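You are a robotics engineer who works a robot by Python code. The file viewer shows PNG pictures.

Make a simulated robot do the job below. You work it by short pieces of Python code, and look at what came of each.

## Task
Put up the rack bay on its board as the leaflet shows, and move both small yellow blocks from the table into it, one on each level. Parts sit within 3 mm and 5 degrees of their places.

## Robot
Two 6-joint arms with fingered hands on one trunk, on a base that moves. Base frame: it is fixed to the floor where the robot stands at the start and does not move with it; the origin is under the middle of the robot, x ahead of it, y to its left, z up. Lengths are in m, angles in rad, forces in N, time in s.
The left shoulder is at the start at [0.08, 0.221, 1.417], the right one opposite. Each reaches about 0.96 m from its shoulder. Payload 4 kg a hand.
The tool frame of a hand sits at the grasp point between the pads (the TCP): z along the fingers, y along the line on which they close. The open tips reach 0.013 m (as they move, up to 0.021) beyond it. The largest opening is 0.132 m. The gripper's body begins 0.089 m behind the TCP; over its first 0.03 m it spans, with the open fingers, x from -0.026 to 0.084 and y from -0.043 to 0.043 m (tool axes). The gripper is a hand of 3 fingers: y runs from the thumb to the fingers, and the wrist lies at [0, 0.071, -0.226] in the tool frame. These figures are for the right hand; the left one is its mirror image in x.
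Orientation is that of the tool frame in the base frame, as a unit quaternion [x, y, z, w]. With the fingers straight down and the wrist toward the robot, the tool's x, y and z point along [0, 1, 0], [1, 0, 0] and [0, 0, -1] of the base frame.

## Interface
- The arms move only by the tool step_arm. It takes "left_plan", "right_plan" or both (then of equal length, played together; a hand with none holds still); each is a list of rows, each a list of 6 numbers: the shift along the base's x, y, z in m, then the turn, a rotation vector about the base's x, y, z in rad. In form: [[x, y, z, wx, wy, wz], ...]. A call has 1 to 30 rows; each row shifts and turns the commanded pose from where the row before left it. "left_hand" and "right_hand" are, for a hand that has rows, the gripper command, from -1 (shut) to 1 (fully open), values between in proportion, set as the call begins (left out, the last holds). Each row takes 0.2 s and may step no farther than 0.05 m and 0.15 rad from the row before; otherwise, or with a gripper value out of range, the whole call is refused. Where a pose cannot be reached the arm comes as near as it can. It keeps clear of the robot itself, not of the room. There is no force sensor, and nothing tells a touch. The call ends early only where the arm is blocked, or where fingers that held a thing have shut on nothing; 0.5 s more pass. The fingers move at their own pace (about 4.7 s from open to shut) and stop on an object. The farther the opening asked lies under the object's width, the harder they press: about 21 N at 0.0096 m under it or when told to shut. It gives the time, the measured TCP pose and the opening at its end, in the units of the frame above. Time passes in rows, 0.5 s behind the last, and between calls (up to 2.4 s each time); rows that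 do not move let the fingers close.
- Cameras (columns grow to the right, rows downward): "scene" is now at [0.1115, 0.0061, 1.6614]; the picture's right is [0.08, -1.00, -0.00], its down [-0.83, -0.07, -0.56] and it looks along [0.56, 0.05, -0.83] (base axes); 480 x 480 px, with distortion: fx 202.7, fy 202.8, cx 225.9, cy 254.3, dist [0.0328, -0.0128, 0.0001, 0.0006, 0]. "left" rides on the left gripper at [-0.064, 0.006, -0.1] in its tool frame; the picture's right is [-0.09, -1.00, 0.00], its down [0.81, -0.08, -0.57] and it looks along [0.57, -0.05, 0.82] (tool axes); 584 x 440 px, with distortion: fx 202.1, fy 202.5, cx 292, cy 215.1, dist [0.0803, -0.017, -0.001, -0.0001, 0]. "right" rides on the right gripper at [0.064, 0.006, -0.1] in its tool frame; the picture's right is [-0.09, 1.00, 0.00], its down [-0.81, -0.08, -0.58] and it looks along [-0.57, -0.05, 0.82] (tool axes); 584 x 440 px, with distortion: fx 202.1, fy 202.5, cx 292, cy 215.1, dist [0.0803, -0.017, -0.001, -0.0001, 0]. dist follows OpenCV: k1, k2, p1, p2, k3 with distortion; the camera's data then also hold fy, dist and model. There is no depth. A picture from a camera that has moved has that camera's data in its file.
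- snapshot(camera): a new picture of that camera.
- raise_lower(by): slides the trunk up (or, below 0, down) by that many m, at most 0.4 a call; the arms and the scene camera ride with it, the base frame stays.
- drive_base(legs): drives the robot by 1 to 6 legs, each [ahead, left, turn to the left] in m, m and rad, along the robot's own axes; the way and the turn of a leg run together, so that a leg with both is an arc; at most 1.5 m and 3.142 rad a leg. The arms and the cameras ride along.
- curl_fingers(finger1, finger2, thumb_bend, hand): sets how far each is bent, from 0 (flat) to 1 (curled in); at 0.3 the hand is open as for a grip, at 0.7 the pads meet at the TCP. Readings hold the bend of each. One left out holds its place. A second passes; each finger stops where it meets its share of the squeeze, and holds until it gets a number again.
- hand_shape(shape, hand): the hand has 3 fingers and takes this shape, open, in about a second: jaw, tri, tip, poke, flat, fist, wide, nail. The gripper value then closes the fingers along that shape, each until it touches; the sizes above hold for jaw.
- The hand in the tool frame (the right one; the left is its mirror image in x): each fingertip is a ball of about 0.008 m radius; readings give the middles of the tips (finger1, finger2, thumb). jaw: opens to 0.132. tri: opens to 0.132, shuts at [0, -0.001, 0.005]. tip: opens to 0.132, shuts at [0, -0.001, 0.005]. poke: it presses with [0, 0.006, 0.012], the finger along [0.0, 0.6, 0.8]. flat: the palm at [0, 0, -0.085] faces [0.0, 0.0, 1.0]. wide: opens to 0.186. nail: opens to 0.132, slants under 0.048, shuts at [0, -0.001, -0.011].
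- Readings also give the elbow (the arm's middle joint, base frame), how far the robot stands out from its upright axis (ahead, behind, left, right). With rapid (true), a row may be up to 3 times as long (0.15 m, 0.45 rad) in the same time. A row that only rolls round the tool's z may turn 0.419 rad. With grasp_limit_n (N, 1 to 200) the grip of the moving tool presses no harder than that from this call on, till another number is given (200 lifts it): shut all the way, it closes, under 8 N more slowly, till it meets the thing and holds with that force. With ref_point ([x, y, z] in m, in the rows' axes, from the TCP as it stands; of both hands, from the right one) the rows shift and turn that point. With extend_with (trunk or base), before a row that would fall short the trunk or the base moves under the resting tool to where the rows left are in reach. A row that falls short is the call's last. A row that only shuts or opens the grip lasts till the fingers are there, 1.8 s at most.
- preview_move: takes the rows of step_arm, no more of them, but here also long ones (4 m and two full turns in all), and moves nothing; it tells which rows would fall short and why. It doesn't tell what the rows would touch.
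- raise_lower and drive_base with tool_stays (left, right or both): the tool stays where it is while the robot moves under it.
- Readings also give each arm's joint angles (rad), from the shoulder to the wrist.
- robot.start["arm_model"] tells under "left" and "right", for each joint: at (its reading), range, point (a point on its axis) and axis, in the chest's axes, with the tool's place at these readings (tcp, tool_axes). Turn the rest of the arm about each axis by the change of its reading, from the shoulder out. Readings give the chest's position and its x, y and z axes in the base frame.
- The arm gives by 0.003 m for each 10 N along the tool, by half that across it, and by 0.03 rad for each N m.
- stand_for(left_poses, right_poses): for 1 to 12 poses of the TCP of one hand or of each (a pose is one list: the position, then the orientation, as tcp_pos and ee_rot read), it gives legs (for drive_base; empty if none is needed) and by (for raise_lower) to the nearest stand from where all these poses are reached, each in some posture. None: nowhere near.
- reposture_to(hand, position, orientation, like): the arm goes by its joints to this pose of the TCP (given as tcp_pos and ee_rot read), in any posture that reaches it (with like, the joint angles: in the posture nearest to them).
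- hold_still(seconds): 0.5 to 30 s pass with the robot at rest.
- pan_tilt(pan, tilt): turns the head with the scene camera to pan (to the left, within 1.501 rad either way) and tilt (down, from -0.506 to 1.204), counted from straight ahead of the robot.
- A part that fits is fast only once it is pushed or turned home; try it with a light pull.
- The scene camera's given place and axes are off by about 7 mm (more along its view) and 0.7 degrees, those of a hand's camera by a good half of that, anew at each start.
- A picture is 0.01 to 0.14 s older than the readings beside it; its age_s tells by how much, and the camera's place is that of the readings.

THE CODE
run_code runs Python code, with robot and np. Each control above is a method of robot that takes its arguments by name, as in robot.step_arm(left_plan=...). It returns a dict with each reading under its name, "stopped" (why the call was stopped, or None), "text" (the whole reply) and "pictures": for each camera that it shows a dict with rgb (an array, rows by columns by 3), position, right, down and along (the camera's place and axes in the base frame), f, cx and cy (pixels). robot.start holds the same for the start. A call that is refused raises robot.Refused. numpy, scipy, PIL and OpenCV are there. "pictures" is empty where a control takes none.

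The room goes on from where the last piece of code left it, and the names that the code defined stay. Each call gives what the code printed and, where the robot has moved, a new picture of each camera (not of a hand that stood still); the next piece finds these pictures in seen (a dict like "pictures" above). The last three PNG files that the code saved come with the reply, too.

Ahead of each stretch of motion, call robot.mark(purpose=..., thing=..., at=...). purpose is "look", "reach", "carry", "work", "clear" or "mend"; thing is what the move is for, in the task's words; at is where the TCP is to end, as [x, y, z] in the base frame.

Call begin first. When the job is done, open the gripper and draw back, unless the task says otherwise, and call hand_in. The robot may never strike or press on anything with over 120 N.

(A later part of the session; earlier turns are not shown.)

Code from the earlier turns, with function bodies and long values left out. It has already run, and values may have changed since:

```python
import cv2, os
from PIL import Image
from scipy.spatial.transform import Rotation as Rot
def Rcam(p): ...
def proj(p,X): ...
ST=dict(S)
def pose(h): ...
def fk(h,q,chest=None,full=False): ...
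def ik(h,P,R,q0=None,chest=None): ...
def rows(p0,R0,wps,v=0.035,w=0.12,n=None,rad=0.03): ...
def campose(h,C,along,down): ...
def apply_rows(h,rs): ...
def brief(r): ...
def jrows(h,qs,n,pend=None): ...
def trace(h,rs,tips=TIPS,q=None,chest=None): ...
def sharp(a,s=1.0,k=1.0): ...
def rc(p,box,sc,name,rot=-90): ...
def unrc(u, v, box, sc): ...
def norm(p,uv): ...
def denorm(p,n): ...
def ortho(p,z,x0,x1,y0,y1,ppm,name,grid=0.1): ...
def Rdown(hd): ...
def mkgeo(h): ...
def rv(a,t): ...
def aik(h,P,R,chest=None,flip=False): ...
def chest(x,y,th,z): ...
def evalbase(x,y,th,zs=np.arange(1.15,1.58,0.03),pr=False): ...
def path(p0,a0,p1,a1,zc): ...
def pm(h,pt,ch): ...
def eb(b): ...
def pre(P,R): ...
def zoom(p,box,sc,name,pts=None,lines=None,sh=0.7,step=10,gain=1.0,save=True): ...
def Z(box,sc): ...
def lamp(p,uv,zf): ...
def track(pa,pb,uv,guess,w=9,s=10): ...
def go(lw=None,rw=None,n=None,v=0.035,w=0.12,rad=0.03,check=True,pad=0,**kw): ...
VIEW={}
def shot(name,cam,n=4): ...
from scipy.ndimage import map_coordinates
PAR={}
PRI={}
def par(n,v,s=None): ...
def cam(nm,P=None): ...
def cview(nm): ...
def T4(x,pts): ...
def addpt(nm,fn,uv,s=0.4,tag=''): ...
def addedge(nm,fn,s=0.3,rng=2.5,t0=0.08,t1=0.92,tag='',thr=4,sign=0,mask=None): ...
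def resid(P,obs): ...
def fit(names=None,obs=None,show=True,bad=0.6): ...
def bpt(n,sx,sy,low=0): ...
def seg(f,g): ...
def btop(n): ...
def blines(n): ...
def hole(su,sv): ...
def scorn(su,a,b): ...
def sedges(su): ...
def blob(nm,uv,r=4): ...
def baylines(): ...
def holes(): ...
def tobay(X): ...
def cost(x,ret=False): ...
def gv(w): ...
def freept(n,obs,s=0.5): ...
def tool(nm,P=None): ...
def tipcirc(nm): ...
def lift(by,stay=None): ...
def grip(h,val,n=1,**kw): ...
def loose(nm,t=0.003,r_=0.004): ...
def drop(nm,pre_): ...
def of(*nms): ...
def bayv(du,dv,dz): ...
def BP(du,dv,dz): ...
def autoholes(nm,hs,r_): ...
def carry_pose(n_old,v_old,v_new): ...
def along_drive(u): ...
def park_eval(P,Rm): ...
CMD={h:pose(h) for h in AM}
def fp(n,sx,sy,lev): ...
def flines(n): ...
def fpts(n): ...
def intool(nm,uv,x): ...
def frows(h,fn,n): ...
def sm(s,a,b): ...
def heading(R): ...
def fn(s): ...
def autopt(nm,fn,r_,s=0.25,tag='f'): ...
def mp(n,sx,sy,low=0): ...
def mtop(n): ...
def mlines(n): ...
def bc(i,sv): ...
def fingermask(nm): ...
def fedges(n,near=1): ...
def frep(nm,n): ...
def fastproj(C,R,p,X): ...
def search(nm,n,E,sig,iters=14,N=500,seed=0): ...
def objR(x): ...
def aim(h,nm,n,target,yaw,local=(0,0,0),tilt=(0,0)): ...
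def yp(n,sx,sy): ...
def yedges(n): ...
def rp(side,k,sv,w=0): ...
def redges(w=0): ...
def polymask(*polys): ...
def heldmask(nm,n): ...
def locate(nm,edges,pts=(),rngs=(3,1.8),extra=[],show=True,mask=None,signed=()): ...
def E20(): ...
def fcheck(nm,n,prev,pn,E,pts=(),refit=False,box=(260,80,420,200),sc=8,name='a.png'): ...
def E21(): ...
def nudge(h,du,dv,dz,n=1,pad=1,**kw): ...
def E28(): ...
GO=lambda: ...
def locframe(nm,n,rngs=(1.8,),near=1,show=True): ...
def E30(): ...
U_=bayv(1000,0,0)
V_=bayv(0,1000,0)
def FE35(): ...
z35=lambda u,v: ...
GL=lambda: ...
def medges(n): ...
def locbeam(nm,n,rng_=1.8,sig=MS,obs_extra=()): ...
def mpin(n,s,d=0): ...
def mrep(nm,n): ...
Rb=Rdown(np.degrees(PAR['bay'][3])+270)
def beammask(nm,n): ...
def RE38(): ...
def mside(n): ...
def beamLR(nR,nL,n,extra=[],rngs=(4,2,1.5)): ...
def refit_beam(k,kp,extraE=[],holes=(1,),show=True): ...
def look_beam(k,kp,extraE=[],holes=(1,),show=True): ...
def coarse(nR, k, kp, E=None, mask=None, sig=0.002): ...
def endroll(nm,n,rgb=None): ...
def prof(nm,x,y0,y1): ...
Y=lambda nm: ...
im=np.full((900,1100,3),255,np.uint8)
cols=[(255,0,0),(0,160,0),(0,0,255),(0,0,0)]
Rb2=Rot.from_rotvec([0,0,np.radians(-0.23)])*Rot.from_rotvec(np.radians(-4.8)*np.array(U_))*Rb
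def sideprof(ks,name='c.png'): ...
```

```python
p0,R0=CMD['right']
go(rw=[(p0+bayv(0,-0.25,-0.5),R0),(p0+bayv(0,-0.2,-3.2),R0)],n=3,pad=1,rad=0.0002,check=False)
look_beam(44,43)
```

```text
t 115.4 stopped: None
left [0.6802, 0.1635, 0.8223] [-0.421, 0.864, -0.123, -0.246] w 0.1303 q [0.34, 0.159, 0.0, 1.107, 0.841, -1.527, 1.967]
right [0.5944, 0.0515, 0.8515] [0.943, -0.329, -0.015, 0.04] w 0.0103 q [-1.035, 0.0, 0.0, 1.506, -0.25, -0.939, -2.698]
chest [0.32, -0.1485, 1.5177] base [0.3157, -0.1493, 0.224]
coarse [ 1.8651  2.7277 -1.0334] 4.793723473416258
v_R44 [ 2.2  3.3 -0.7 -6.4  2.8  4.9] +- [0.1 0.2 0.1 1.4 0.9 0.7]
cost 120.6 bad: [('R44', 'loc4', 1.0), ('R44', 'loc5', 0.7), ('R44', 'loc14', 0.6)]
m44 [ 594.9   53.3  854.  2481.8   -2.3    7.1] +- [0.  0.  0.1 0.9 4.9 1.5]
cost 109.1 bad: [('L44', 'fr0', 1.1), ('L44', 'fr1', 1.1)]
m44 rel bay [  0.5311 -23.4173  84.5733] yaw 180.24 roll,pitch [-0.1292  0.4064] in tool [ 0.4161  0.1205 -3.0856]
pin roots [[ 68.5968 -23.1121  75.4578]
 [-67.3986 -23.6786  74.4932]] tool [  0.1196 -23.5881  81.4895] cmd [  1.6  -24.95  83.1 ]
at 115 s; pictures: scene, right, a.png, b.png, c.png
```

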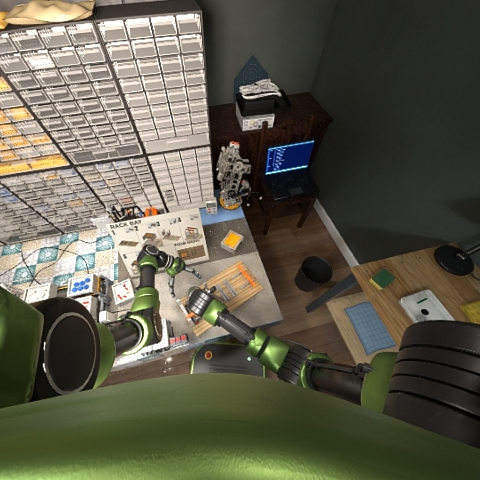

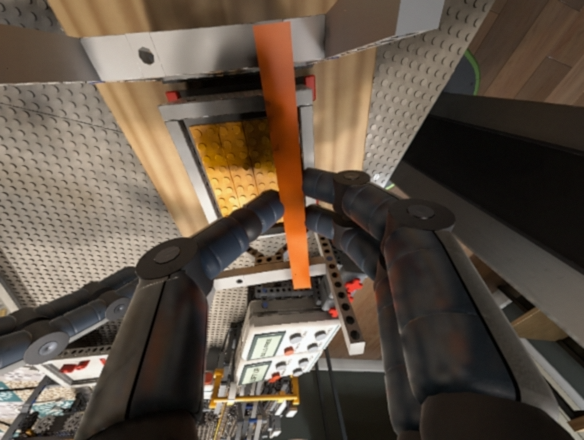

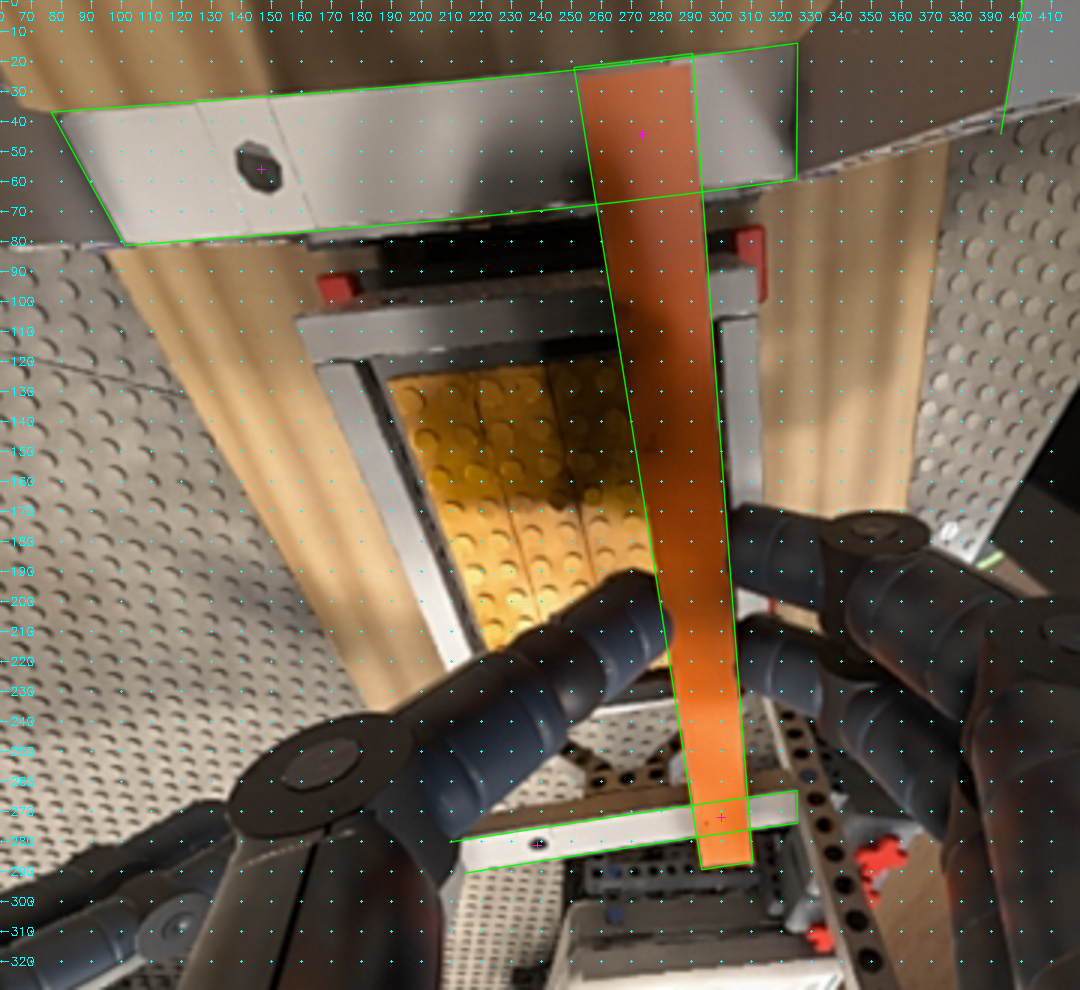

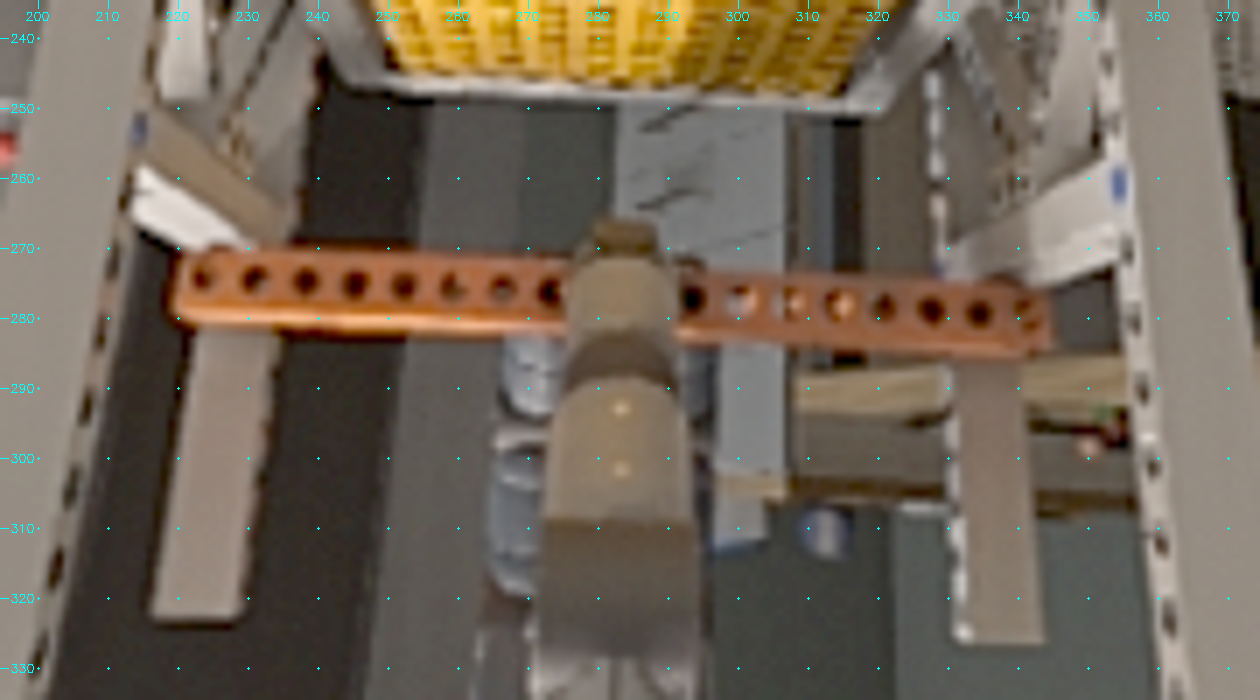

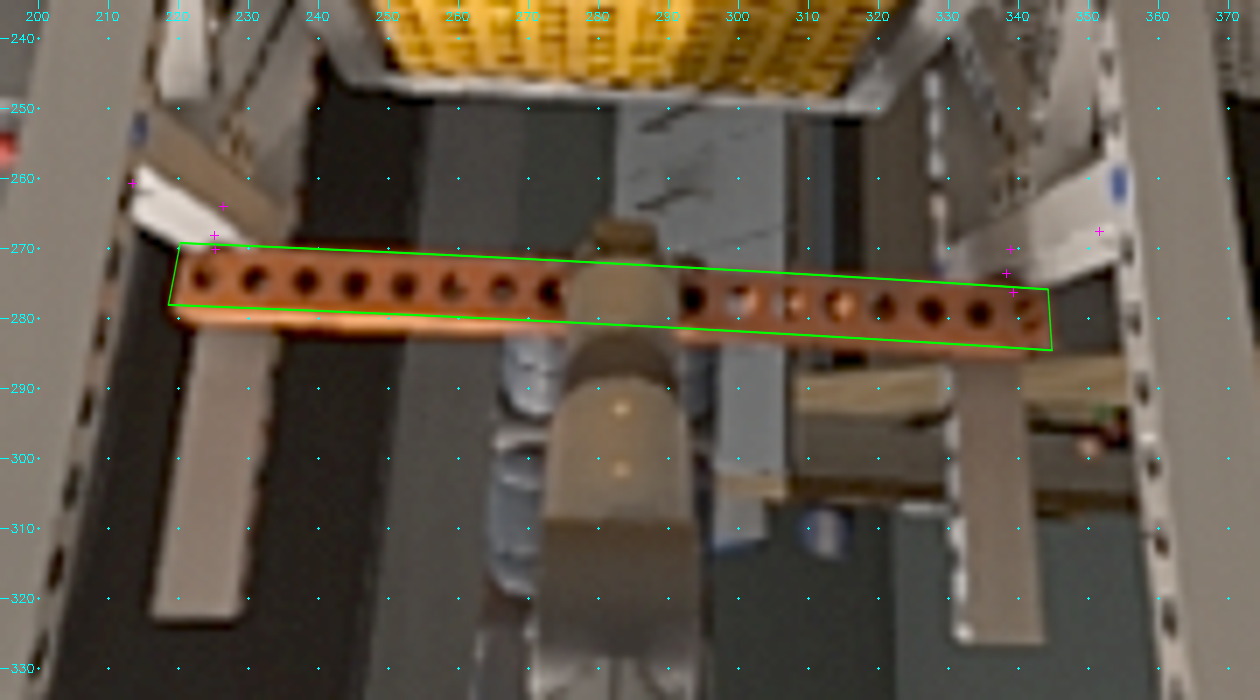

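```python
def shifts(n0,n1):
    a=VIEW[n0]['rgb'].astype(np.float32).mean(2); b=VIEW[n1]['rgb'].astype(np.float32).mean(2); out={}
    for nm_,(x0,y0,x1,y1) in dict(block=(245,205,325,250),sockA=(208,170,250,192),sockB=(325,180,366,200),topAn=(183,318,205,340),topBn=(355,325,384,346),topAf=(210,312,233,327),topBf=(325,316,348,331),rungA=(206,245,228,263),rungB=(342,250,360,268)).items():
        T=a[y0:y1,x0:x1]; W=np.array([[1,0,x0],[0,1,y0]],np.float32)
        r_=cv2.matchTemplate(b[y0-6:y1+6,x0-6:x1+6],T,cv2.TM_CCOEFF_NORMED); j,i=np.unravel_index(r_.argmax(),r_.shape); W[0,2]+=i-6; W[1,2]+=j-6
        try: _,W=cv2.findTransformECC(T,b,W,cv2.MOTION_TRANSLATION,(3,50,1e-4),None,1)
        except Exception: pass
        out[nm_]=np.round(W[:,2].astype(float)-[x0,y0],2).tolist()
    print(n0,n1,out)
for k in (39,41,43,44): shifts('L38','L%d'%k)
Image.fromarray(np.hstack([cv2.resize(VIEW[n_]['rgb'][160:350,180:390],None,fx=3,fy=3,interpolation=cv2.INTER_CUBIC) for n_ in('L43','L44')])).save('a.png')
for k in (43,44):
    nm='R%d'%k; v0=PAR['v_'+nm].copy()
    fit(names=['v_'+nm],obs=[o for o in of(nm) if o[5] in ['loc%d'%i for i in range(9,17)]]); print(tobay(tool(nm)[0])); PAR['v_'+nm]=v0
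```

```text
L38 L39 {'block': [-0.05, 0.06], 'sockA': [0.0, 0.07], 'sockB': [-0.01, 0.07], 'topAn': [-0.02, 0.05], 'topBn': [-0.01, 0.13], 'topAf': [-0.05, 0.04], 'topBf': [0.05, 0.02], 'rungA': [0.02, -0.07], 'rungB': [-0.01, 0.06]}
L38 L41 {'block': [0.03, -0.38], 'sockA': [-0.15, -0.52], 'sockB': [0.19, -0.58], 'topAn': [-0.13, -0.28], 'topBn': [0.43, -0.17], 'topAf': [-0.03, -0.2], 'topBf': [0.26, -0.06], 'rungA': [-0.31, -0.62], 'rungB': [0.26, -0.37]}
L38 L43 {'block': [0.02, -0.05], 'sockA': [0.07, -0.03], 'sockB': [0.06, -0.06], 'topAn': [-0.0, -0.04], 'topBn': [0.07, -0.1], 'topAf': [0.09, -0.07], 'topBf': [0.2, -0.03], 'rungA': [0.06, -0.07], 'rungB': [0.11, -0.01]}
L38 L44 {'block': [-0.06, 0.08], 'sockA': [0.11, 0.11], 'sockB': [0.12, 0.16], 'topAn': [1.24, 0.94], 'topBn': [2.45, 0.67], 'topAf': [2.25, -0.12], 'topBf': [1.63, 0.01], 'rungA': [1.2, -0.25], 'rungB': [1.34, 0.63]}
v_R43 [ 1.8  1.1 -1.3  0.7  1.8 -2.8] +- [0.5 0.6 0.3 3.8 3.2 2.6]
cost 34.4 bad: [('R43', 'loc11', 0.6)]
[ -0.3185 -23.3033  85.2841]
v_R44 [ 1.4  1.7 -1.4  0.9 -1.1 -1.7] +- [0.5 0.5 0.3 3.7 3.  2.7]
cost 20.1 bad: []
[  0.31   -24.0798  80.8793]
at 115 s; pictures: a.png
```

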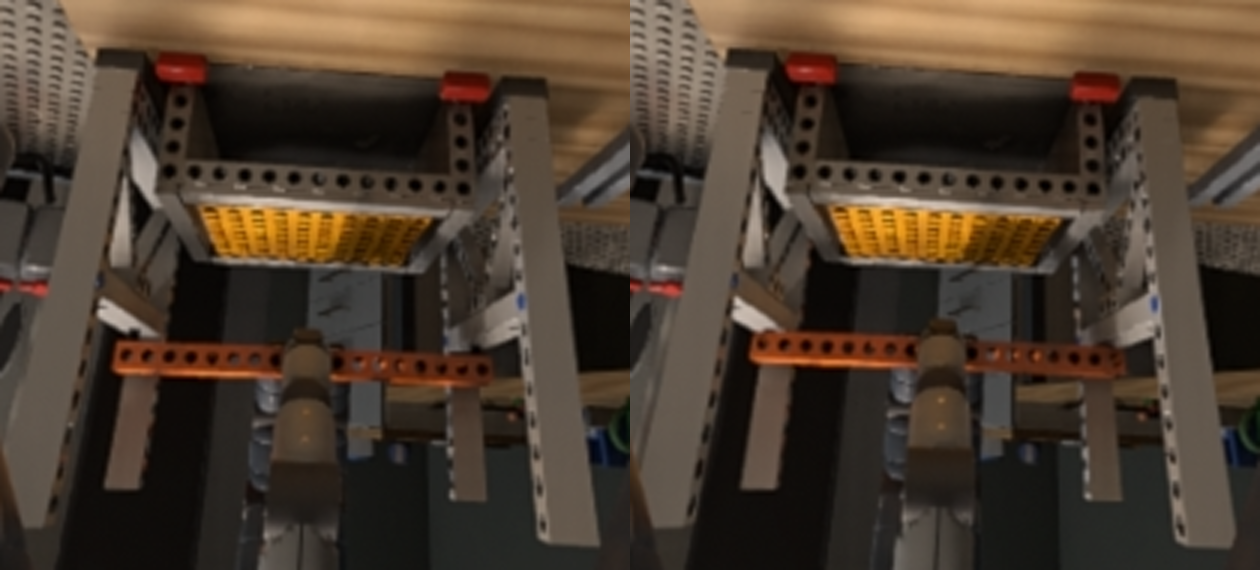

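```python
robot.mark(purpose='work',thing='orange beam (first)',at=BP(0,-24,79).tolist())
p0,R0=CMD['right']
go(rw=[(p0+bayv(-0.9,0.5,-2.5),R0),(p0+bayv(-0.9,0.5,-9.3),R0)],n=4,pad=1,rad=0.0005,check=False)
look_beam(45,44); shifts('L38','L45')
```

```text
t 116.7 stopped: None
left [0.6803, 0.1648, 0.8222] [-0.421, 0.864, -0.122, -0.246] w 0.1303 q [0.34, 0.162, 0.0, 1.098, 0.841, -1.525, 1.965]
right [0.594, 0.0527, 0.8493] [0.943, -0.329, -0.015, 0.039] w 0.0106 q [-1.035, 0.009, 0.0, 1.487, -0.253, -0.925, -2.693]
chest [0.3183, -0.1499, 1.5194] base [0.3157, -0.1494, 0.224]
coarse [ 1.5332  1.2579 -0.7788] 5.20329547950896
v_R45 [ 1.6  1.7 -0.7 -4.4  1.9 -0. ] +- [0.1 0.2 0.1 1.3 0.8 0.8]
cost 103.1 bad: [('R45', 'loc2', 0.6), ('R45', 'loc4', 0.8), ('R45', 'loc5', 0.8)]
m45 [ 594.9   53.2  852.5 2479.2   -3.5    6.2] +- [0.  0.  0.1 0.9 4.9 1.3]
cost 101.6 bad: [('R45', 'fr2', 0.6), ('L45', 'fr1', 0.8), ('L45', 'fr8', 0.8), ('L45', 'fr9', 0.8)]
m45 rel bay [  0.653  -23.4899  83.098 ] yaw 180.09 roll,pitch [-0.2032  0.3572] in tool [ 0.5981  1.0697 -4.7235]
pin roots [[ 68.7114 -23.35    73.9241]
 [-67.2858 -23.5616  73.0762]] tool [  0.056  -22.8247  78.3006] cmd [  0.7  -24.45  73.8 ]
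L38 L45 {'block': [-0.27, -0.25], 'sockA': [-0.36, -0.42], 'sockB': [-0.08, -0.33], 'topAn': [-0.22, -0.14], 'topBn': [-0.47, 0.09], 'topAf': [-0.5, 0.03], 'topBf': [0.19, 0.1], 'rungA': [-0.44, -0.34], 'rungB': [-0.26, -0.18]}
at 117 s; pictures: scene, right, a.png, b.png, c.png
```

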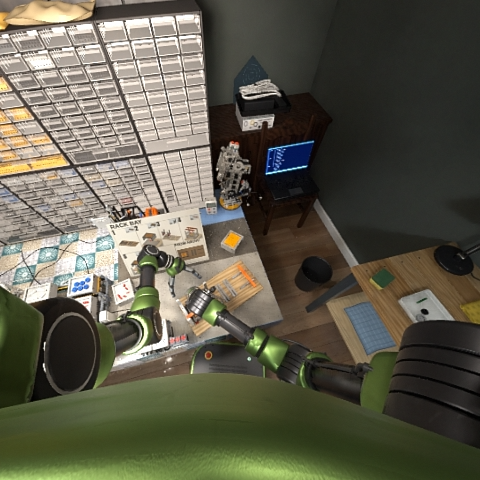

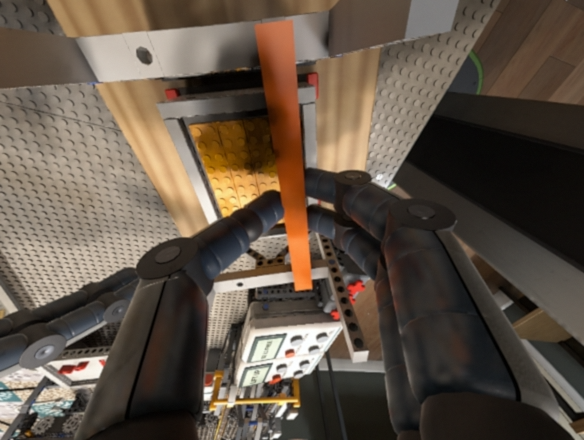

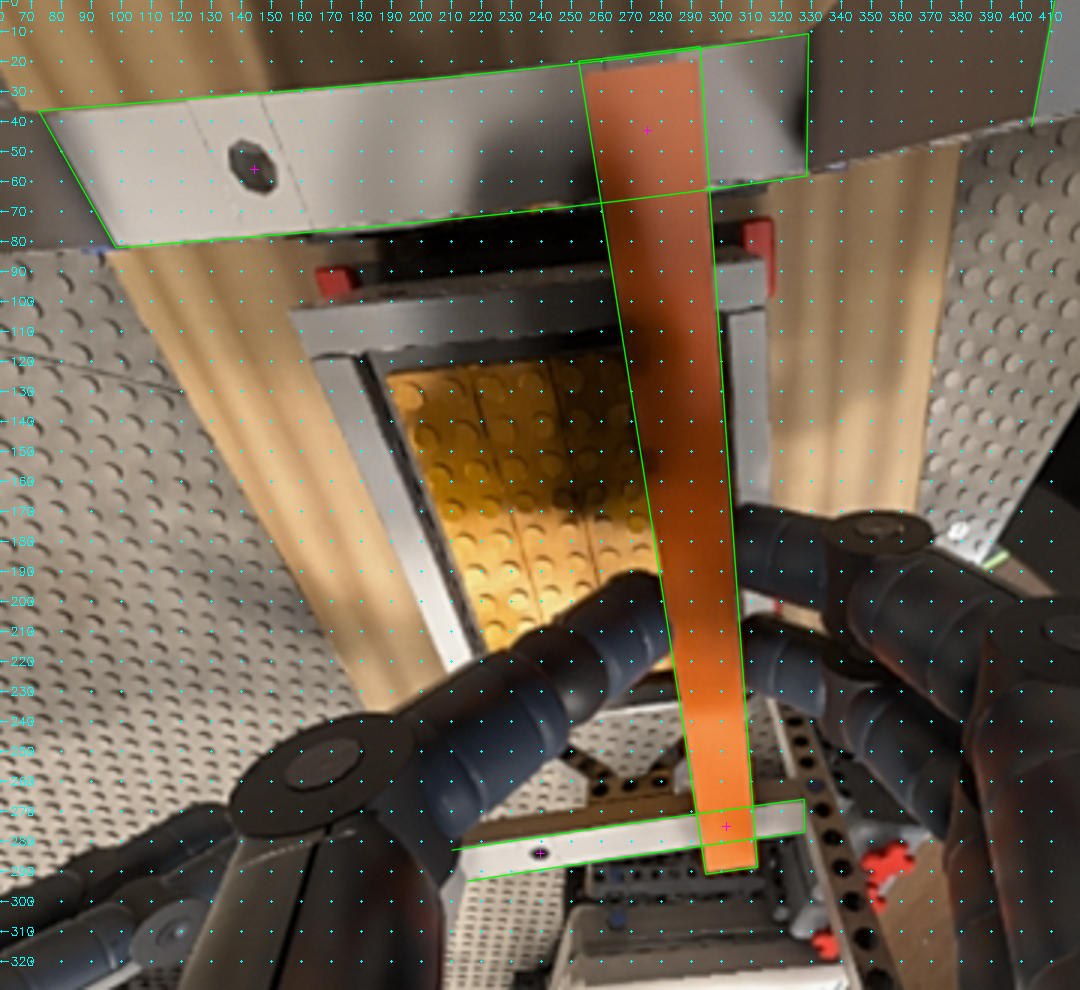

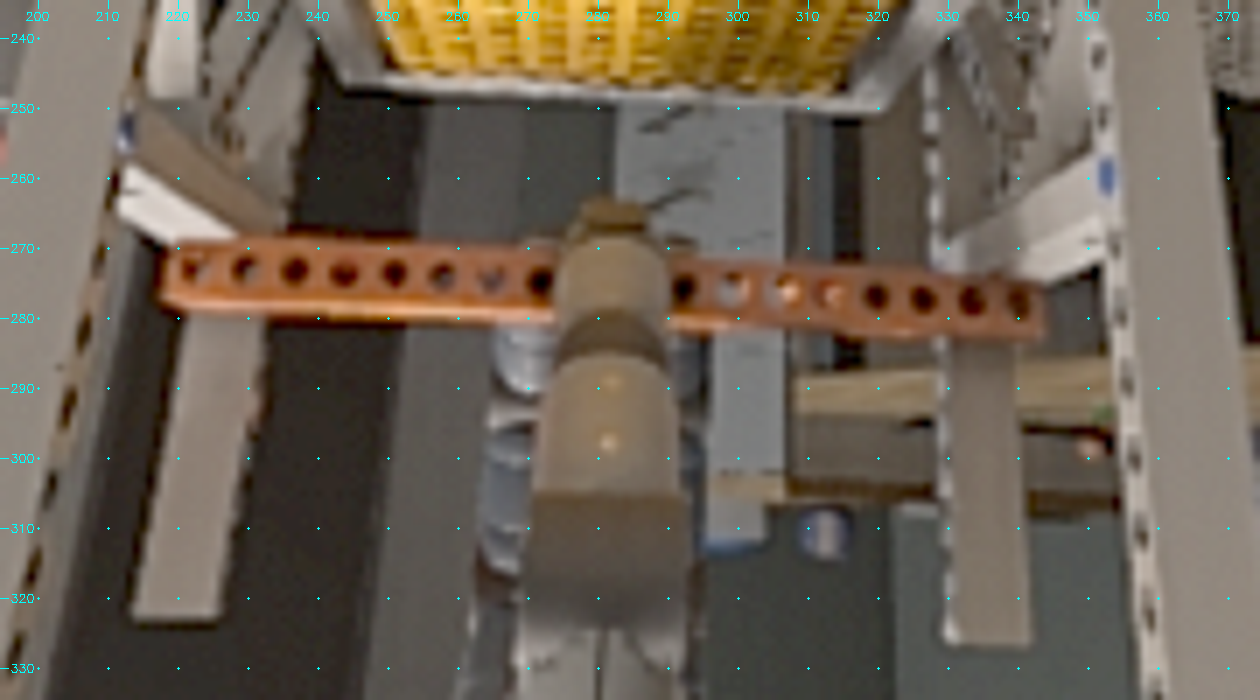

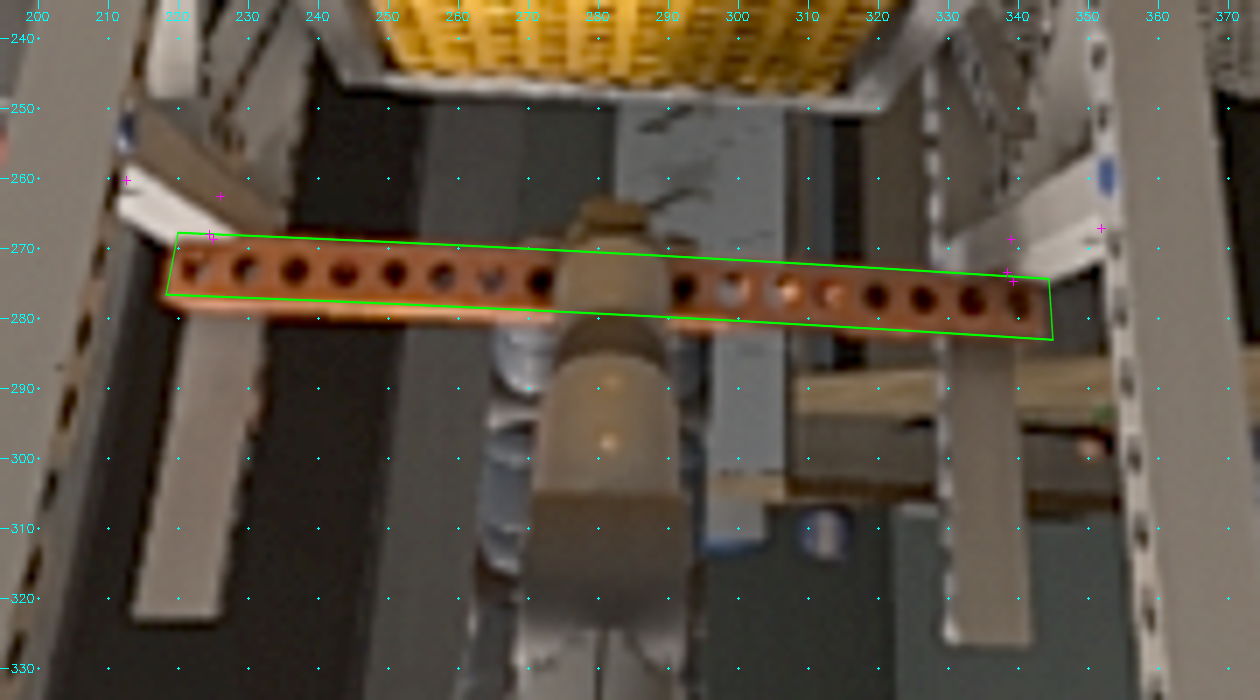

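```python
def lockL(nm,ref='L38'):
    # put the camera where it stood in the reference picture, then fit on the rack
    loose(nm); PAR['v_'+nm]=np.zeros(6); C0,R0=cam(ref); C1,R1=cam(nm); v=np.r_[C0-C1,Rot.from_matrix(R0@R1.T).as_rotvec()]
    PAR['v_'+nm]=v.copy(); PRI['v_'+nm]=(v.copy(),np.array([.001]*3+[.0015]*3))
    E=[e for i,e in enumerate(FE35()) if i%8 not in (6,)]
    locate(nm,E+btop('blkA'),rngs=(2,1.5),show=False,mask=polymask([(214,266),(346,271),(346,291),(214,286)]))
def techholes(nm,n,v):
    p=cview(nm); out=[]
    sy=-1 if np.cos(PAR[n][3]-PAR['bay'][3])<0 else 1
    for x in (64,56,48,40,32,-40,-48,-56,-64):
        q=proj(p,T4(PAR[n],[[x/1000,sy*.0064,-.0048]]))[0]
        g=VIEW[nm]['rgb'].astype(float)[...,0]
        for _ in range(4):
            Y_,X_=np.mgrid[int(q[1])-5:int(q[1])+7,int(q[0])-5:int(q[0])+7]; d=np.hypot(X_-q[0],Y_-q[1]); gg=g[Y_,X_]; bg=np.median(gg[(d>2.7)&(d<3.8)]); w=np.clip(bg-gg-0.25*(bg-gg[d<3].min()),0,None)*(d<3); q=np.array([(X_*w).sum(),(Y_*w).sum()])/w.sum()
        r_=Rcam(p)@np.r_[norm(p,[q])[0][:2],1]; C=p['position']; t=((BP(0,v+6.4,0)-C)@V_)/(r_@V_); out.append(tobay(C+t*r_))
    out=np.array(out); k=np.polyfit(out[:,0],out[:,2],1); print(nm,'hole z at -68,+68:',np.round(np.polyval(k,[-68,68]),2),'u off',np.round(np.mean(out[:,0]+np.array((64,56,48,40,32,-40,-48,-56,-64))*(-sy)),2),np.round(out[:,2],1))
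for k in (40,41,43,45):
    lockL('L%d'%k); techholes('L%d'%k,'m%d'%k,-23.9)
print(Y('L45')[264:273,219:250:2]); print(Y('L45')[269:278,325:345:2])
```

```text
L40 hole z at -68,+68: [83.2  83.58] u off -0.07 [83.  83.3 83.3 83.4 83.4 83.3 83.3 83.7 83.7]
L41 hole z at -68,+68: [83.23 83.44] u off 1.16 [83.  83.3 83.3 83.5 83.2 83.4 83.4 83.5 83.3]
L43 hole z at -68,+68: [82.51 82.29] u off 0.33 [82.3 82.4 82.6 82.5 82.7 82.1 82.5 82.7 82. ]
L45 hole z at -68,+68: [77.06 76.38] u off 4.15 [76.7 77.  77.4 76.7 76.8 76.7 76.8 76.3 76. ]
[[178 153  81  50  53  52  52  44  31   7   7   8   8   8   8   8]
 [177 178 141  66  48  50  51  49  46   8   8   8   8   8   8   9]
 [177 180 173 118  50  45  46  49  45   8   9   8   9   8   9   9]
 [180 178 175 159  93  44  45  45  33   6   7   7   7   8   8   8]
 [174 154 156 155 131  54  48  47  31  21  18  16  11  12   8   8]
 [121  87  89  90  87  62  64  62  56  58  50  44  36  34  28  27]
 [ 55  56  59  57  62  63  65  68  64  64  65  62  60  59  61  61]
 [ 41  53  63  58  65  43  49  67  59  44  64  64  57  58  61  63]
 [ 60  35  44  64  66  18  37  66  45  16  55  64  41  45  61  54]]
[[ 29  42  69  78  60  56  56  62  84 118]
 [ 31  45  92  96  60  52  55  61  88 134]
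 [ 31  43  96  97  60  52  55  64  97 130]
 [ 31  38  79  96  60  52  54  59 105 129]
 [ 38  36  67  87  57  48  37  54 102 126]
 [ 44  43  46  54  39  36  27  42  72  99]
 [ 40  39  43  40  29  28  29  26  33  49]
 [ 23  18  44  40  12  26  33  20  22  30]
 [ 17   7  41  37   8  22  35  14  17  33]]
at 117 s; pictures: none, as the robot has not moved
```

```python
for k in (38,40,41,43,45): print(k,PAR['v_L%d'%k]*1000,tobay(cam('L%d'%k)[0]))
par('bmF',np.r_[BP(-0.14,-23.85,81.85),PAR['bay'][3]+np.pi+0.002,0,0],[.001]*3+[.01]*3)
zoom(cview('L45'),(195,235,375,335),7,'c.png',pts=[fp(n_,0,s,'hole')(PAR) for n_ in('frA','frB') for s in (1,)]+list(T4(PAR['bmF'],[[x/1000,-.0064,-.0048] for x in range(-64,65,8)])),lines=[e[0](PAR) for e in mside('bmF')]+[e(PAR) for e in FE35()],gain=1.5);
zoom(cview('R45'),(60,0,420,330),3,'a.png',lines=[e(PAR) for e in RE38()+mtop('bmF')]);
techholes('L45','bmF',-23.9)
```

```text
38 [ 1.3027  0.2315  1.4899  1.6294 -2.3139 -0.5587] [ -4.0953 227.8789 106.2435]
40 [ 1.2197  0.1354  1.3832  1.3253 -1.8802 -0.7631] [ -3.8717 227.2962 106.2373]
41 [ 0.9238  0.0338  1.3     2.0625 -1.7828 -4.3333] [ -3.9728 227.102  106.3543]
43 [ 1.668  -0.488   0.4591  2.7618 -3.2751 -2.5306] [ -4.1155 227.8479 106.1076]
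45 [ 2.5413  0.4606  0.0825  1.7359 -1.4264 -2.4978] [ -3.4342 227.4193 106.2378]
L45 hole z at -68,+68: [76.85 76.58] u off -1.22 [76.7 76.7 77.  76.9 76.7 76.7 76.7 76.8 76.3]
at 117 s; pictures: c.png, a.png
```

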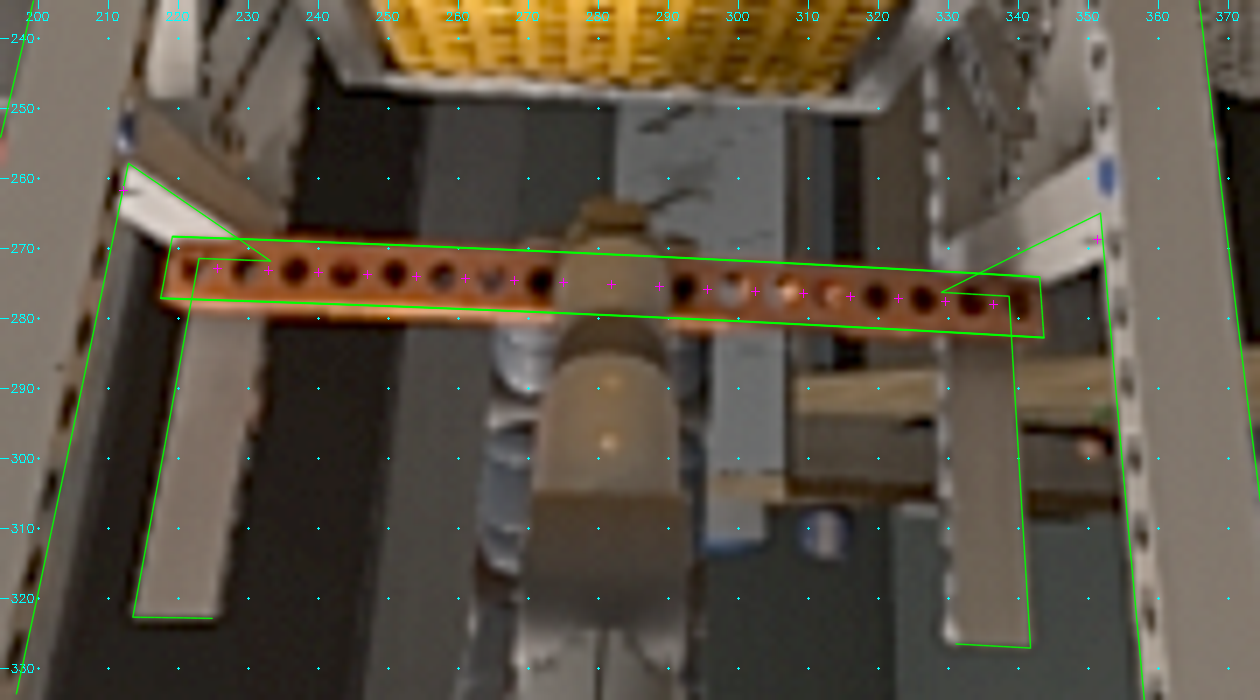

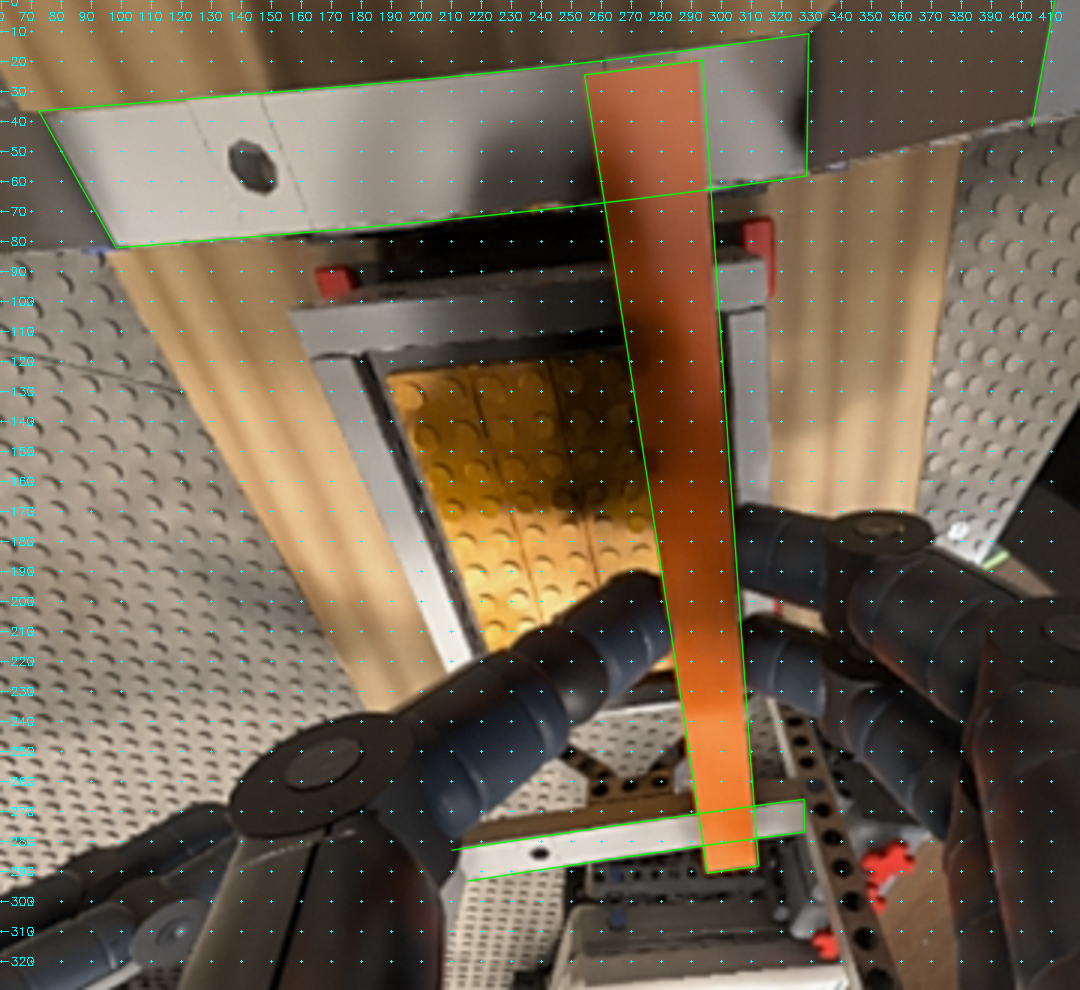

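```python
def techholes(nm,n,v,XS=(68,60,52,44,36,-44,-52,-60,-68)):
    p=cview(nm); out=[]
    sy=-1 if np.cos(PAR[n][3]-PAR['bay'][3])<0 else 1
    for x in XS:
        q=proj(p,T4(PAR[n],[[x/1000,sy*.0064,-.0048]]))[0]; s_=np.linalg.norm(proj(p,T4(PAR[n],[[x/1000+.001,sy*.0064,-.0048]]))[0]-q)/0.87
        g=VIEW[nm]['rgb'].astype(float)[...,0]
        for _ in range(4):
            Y_,X_=np.mgrid[int(q[1])-6:int(q[1])+8,int(q[0])-6:int(q[0])+8]; d=np.hypot(X_-q[0],Y_-q[1])/s_; gg=g[Y_,X_]; bg=np.median(gg[(d>2.7)&(d<3.8)]); w=np.clip(bg-gg-0.25*(bg-gg[d<3].min()),0,None)*(d<3)+1e-9; q=np.array([(X_*w).sum(),(Y_*w).sum()])/w.sum()
        r_=Rcam(p)@np.r_[norm(p,[q])[0][:2],1]; C=p['position']; t=((BP(0,v+6.4,0)-C)@V_)/(r_@V_); out.append(tobay(C+t*r_))
    out=np.array(out); k=np.polyfit(out[:,0],out[:,2],1); print(nm,'hole z at -68,+68:',np.round(np.polyval(k,[-68,68]),2),'u off',np.round(np.mean(out[:,0]+np.array(XS)*(-sy)),2),np.round(out[:,2],1))
techholes('L45','bmF',-23.9)
PAR['m45']=PAR['bmF'].copy()
robot.mark(purpose='work',thing='orange beam (first)',at=BP(0,-24,82).tolist())
nudge('right',0,0,10.2,n=3,pad=1)
look_beam(46,45,show=False); shifts('L38','L46'); lockL('L46'); techholes('L46','bmF',-23.9)
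zoom(cview('L46'),(195,235,375,335),7,'c.png',lines=[e[0](PAR) for e in mside('bmF')],gain=1.5);
zoom(cview('R46'),(60,0,420,330),3,'a.png',lines=[e(PAR) for e in RE38()+mtop('bmF')]);
```

```text
L45 hole z at -68,+68: [77.  76.4] u off 0.12 [76.8 76.7 77.  77.4 76.7 76.7 76.9 76.3 76. ]
t 117.7 stopped: None
left [0.6806, 0.164, 0.822] [-0.421, 0.864, -0.123, -0.246] w 0.1303 q [0.34, 0.161, 0.0, 1.105, 0.841, -1.527, 1.967]
right [0.593, 0.0531, 0.8521] [0.943, -0.329, -0.014, 0.041] w 0.0103 q [-1.038, 0.005, 0.0, 1.501, -0.251, -0.941, -2.693]
chest [0.319, -0.1483, 1.5182] base [0.3157, -0.1492, 0.224]
coarse [ 1.818   0.8559 -0.6946] 5.117389059735735
v_R46 [ 1.8  0.8 -0.9 -0.2 -0.1  1.8] +- [0.1 0.2 0.1 1.4 0.9 0.7]
cost 144.4 bad: [('R46', 'loc2', 0.7), ('R46', 'loc4', 1.0), ('R46', 'loc5', 0.7), ('R46', 'loc9', 0.6), ('R46', 'loc11', 0.8), ('R46', 'loc15', 1.0)]
m46 [ 593.5   53.6  854.2 2460.5    2.6   19.8] +- [0.  0.  0.1 1.  4.9 1.5]
cost 133.5 bad: [('L46', 'fr2', 1.2), ('L46', 'fr5', 0.7), ('L46', 'fr6', 0.8), ('L46', 'fr8', 0.7)]
m46 rel bay [ -0.7194 -24.0826  84.7742] yaw 179.02 roll,pitch [0.1493 1.132 ] in tool [-0.411   1.1286 -3.153 ]
pin roots [[ 67.4466 -25.2727  76.5214]
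 [-68.507  -22.9489  73.8346]] tool [ -0.3056 -23.2367  81.5342] cmd [  0.7  -24.45  84.  ]
L38 L46 {'block': [0.0, 0.34], 'sockA': [0.27, 0.45], 'sockB': [-0.09, 0.33], 'topAn': [-0.31, -0.17], 'topBn': [-1.13, 0.04], 'topAf': [-0.75, 0.15], 'topBf': [-0.67, 0.23], 'rungA': [-0.41, 0.14], 'rungB': [-0.49, 0.12]}
L46 hole z at -68,+68: [78.08 77.8 ] u off -0.17 [77.7 78.1 78.2 78.1 78.2 78.1 78.1 77.9 77.3]
at 118 s; pictures: scene, right, c.png, a.png
```

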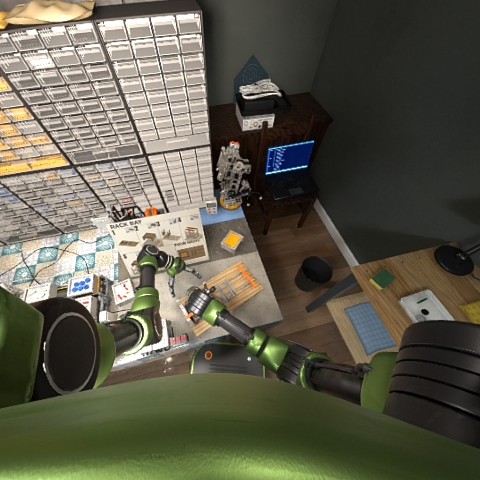

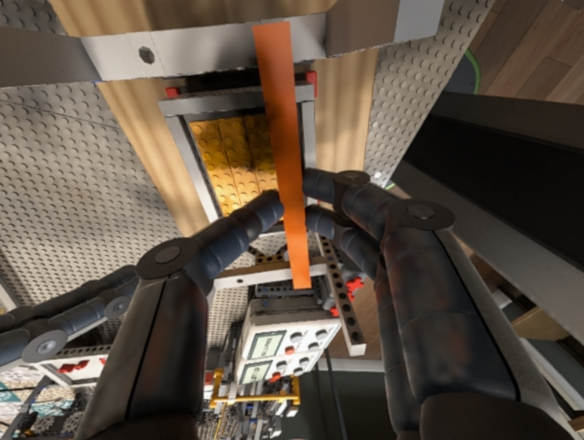

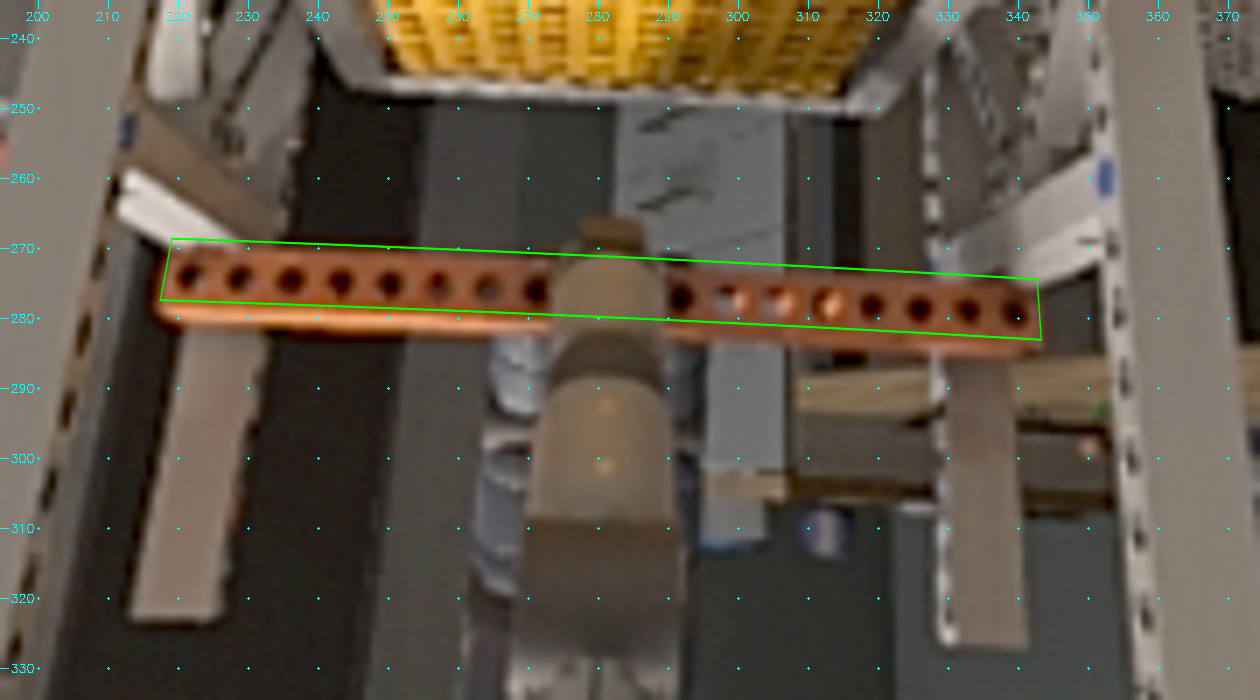

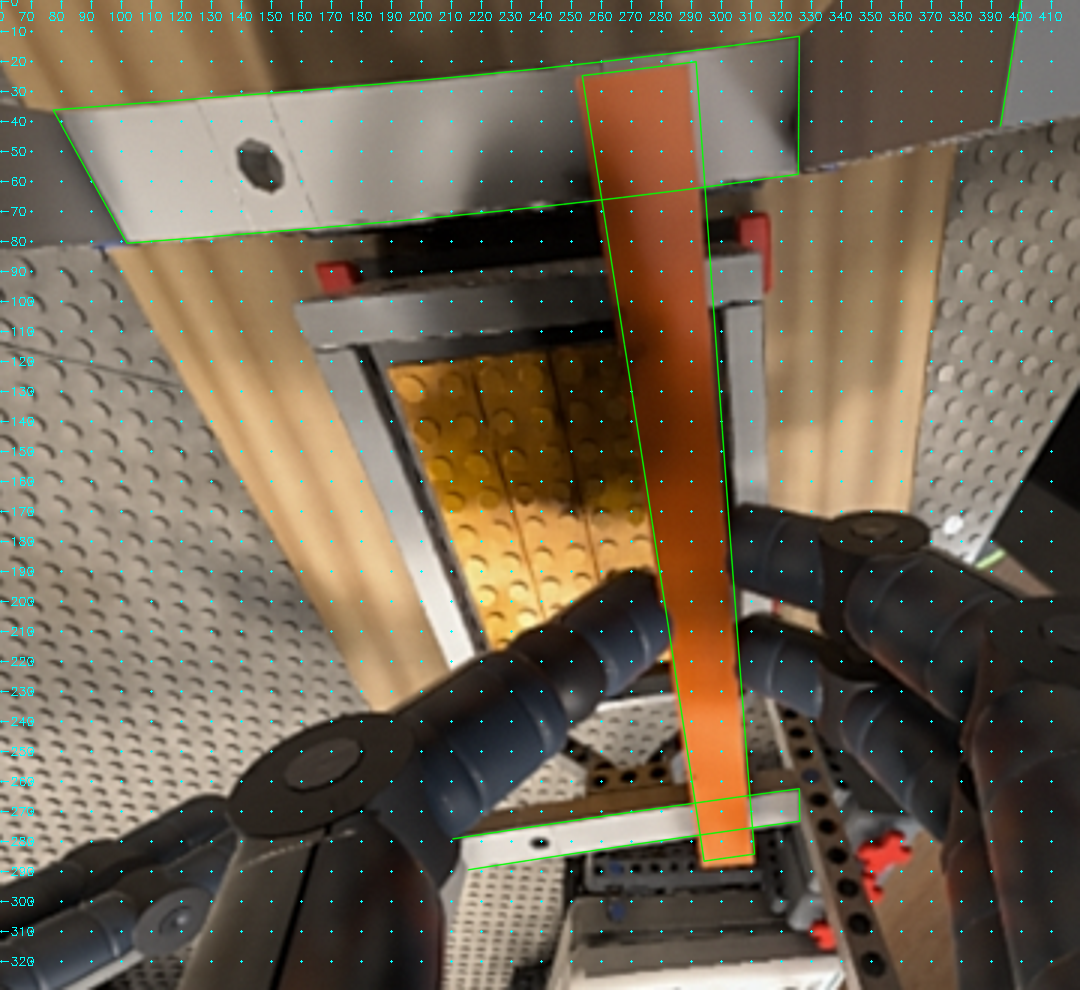

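```python
def farend(nm):
    a=VIEW[nm]['rgb'].astype(float)@[.299,.587,.114]; ys=[]
    for x in range(297,309):
        yy=np.arange(285,295); g=np.clip(-np.diff(a[yy,x]),0,None); g=np.clip(g-0.15*g.max(),0,None); ys.append((yy[:-1]+.5)@g/g.sum())
    xs=[]
    for y in range(130,165):
        xx=np.arange(292,305); r=VIEW[nm]['rgb'][y,xx].astype(float); c=r[:,0]/(r.sum(1)+1); g=np.abs(np.diff(c)); g=np.clip(g-0.3*g.max(),0,None); xs.append((xx[:-1]+.5)@g/g.sum())
    return np.mean(ys),np.mean(xs)
for k in range(38,47):
    st=VIEW['R%d'%k]['st']; 
    print(k,np.round(farend('R%d'%k),2),st['right_fingertips'],np.round(tobay(tool('R%d'%k)[0]),1))
lockL('L44'); techholes('L44','bmF',-23.9); techholes('L43','m43',-23.3);techholes('L41','m41',-24.3)
print([k for k in ST])
```

```text
38 [288.53 300.09] [[0.0119, 0.0114, 0.0049], [-0.0121, 0.0106, 0.0049], [0.0004, -0.0125, 0.0034]] [ -1.8 -22.8 100.9]
39 [288.29 300.42] [[0.0119, 0.0114, 0.0049], [-0.0121, 0.0106, 0.0049], [0.0004, -0.0125, 0.0034]] [  0.3 -23.5  90.6]
40 [288.49 300.92] [[0.0119, 0.0114, 0.0049], [-0.0121, 0.0106, 0.0049], [0.0004, -0.0125, 0.0034]] [  0.2 -23.7  85.1]
41 [289.52 301.11] [[0.0119, 0.0114, 0.0049], [-0.0124, 0.0109, 0.0055], [0.0004, -0.0125, 0.0034]] [  0.3 -23.7  84.4]
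42 [288.15 300.52] [[0.0119, 0.0114, 0.0049], [-0.0121, 0.0116, 0.005], [0.0004, -0.0125, 0.0034]] [ -0.6 -23.3  88.4]
43 [288.58 300.57] [[0.0119, 0.0114, 0.0049], [-0.0121, 0.0116, 0.005], [0.0004, -0.0125, 0.0034]] [ -0.2 -23.1  85.5]
44 [287.99 299.88] [[0.0119, 0.0114, 0.0049], [-0.0121, 0.0116, 0.005], [0.0004, -0.0125, 0.0034]] [  0.1 -23.6  81.5]
45 [289.61 302.3 ] [[0.0119, 0.0114, 0.0049], [-0.0116, 0.0118, 0.0054], [0.0004, -0.0125, 0.0034]] [  0.1 -22.8  78.3]
46 [288.61 300.13] [[0.0119, 0.0114, 0.0049], [-0.0117, 0.0112, 0.0051], [0.0004, -0.0125, 0.0034]] [ -0.3 -23.2  81.5]
L44 hole z at -68,+68: [78.53 77.26] u off 0.07 [78.  78.2 78.3 78.6 78.6 78.  78.3 78.4 74.9]
L43 hole z at -68,+68: [82.51 82.39] u off -0.13 [82.3 82.4 82.5 82.5 82.8 82.1 82.7 82.7 82. ]
L41 hole z at -68,+68: [83.16 83.35] u off 0.26 [83.  83.  83.2 83.4 83.3 83.4 83.1 83.4 83.3]
['stopped', 'text', 'time_s', 'left_tcp_pos', 'left_ee_rot', 'left_gripper_width', 'left_shape', 'left_bend', 'left_fingertips', 'left_joint angles', 'left_elbow', 'right_tcp_pos', 'right_ee_rot', 'right_gripper_width', 'right_shape', 'right_bend', 'right_fingertips', 'right_joint angles', 'right_elbow', 'trunk travel left (down, up)', 'robot x, y, heading', 'stands out', 'chest position', 'chest axes', 'head pan, tilt', 'pictures', 'arm_model', "left joints allow a turn about the tool's z of", "right joints allow a turn about the tool's z of", 'stopped in leg 1']
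at 118 s; pictures: none, as the robot has not moved
```

```python
def look_seat(k,kp,n='bmF',v=-23.9,holes=(1,)):
    nR,nL='R%d'%k,'L%d'%k
    shot(nR,'right'); shot(nL,'left'); loose(nR); PAR['v_'+nR]=PAR['v_R%d'%kp].copy()
    mk=beammask(nR,n); coarse(nR,k,kp,mask=mk)
    locate(nR,RE38()+btop('blkA')+yedges('blkA'),pts=[(fp('frB',0,s,'hole'),11) for s in holes]+[(fp('frA',0,s,'hole'),3.6) for s in holes],rngs=(3,1.8),mask=beammask(nR,n),show=False)
    print('tool',np.round(tobay(tool(nR)[0]),2),'cmd',tobay(CMD['right'][0]),'far end',np.round(farend(nR),2),ST['right_fingertips'])
    shifts('L38',nL); lockL(nL); techholes(nL,n,v)
    zoom(cview(nL),(195,235,375,335),7,'c.png',lines=[e[0](PAR) for e in mside(n)],gain=1.5);
    zoom(cview(nR),(60,0,420,330),3,'a.png',lines=[e(PAR) for e in RE38()+mtop(n)]);
nudge('right',0.3,0,2.0,n=2,pad=1)
look_seat(47,46)
```

```text
t 118.3 stopped: None
left [0.6807, 0.1639, 0.8219] [-0.421, 0.864, -0.123, -0.246] w 0.1303 q [0.34, 0.161, 0.0, 1.103, 0.841, -1.527, 1.965]
right [0.5939, 0.0528, 0.8544] [0.943, -0.329, -0.014, 0.041] w 0.0103 q [-1.037, 0.005, 0.0, 1.508, -0.25, -0.946, -2.698]
chest [0.3191, -0.1484, 1.5183] base [0.3157, -0.1493, 0.224]
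coarse [ 1.3662 -0.3535 -1.5136] 5.188133252632149
tool [  0.21 -23.16  83.24] cmd [  1.   -24.45  86.  ] far end [288.31 300.23] [[0.0119, 0.0114, 0.0049], [-0.0117, 0.0112, 0.0051], [0.0004, -0.0125, 0.0034]]
L38 L47 {'block': [-0.14, 0.37], 'sockA': [0.1, 0.43], 'sockB': [-0.12, 0.33], 'topAn': [0.06, 0.25], 'topBn': [-0.13, 0.32], 'topAf': [-0.21, 0.43], 'topBf': [0.19, 0.35], 'rungA': [-0.07, 0.03], 'rungB': [-0.15, 0.12]}
L47 hole z at -68,+68: [75.81 80.  ] u off 0.18 [80.1 80.  71.  69.2 80.1 79.9 80.  80.  79.8]
at 118 s; pictures: scene, c.png, a.png
```

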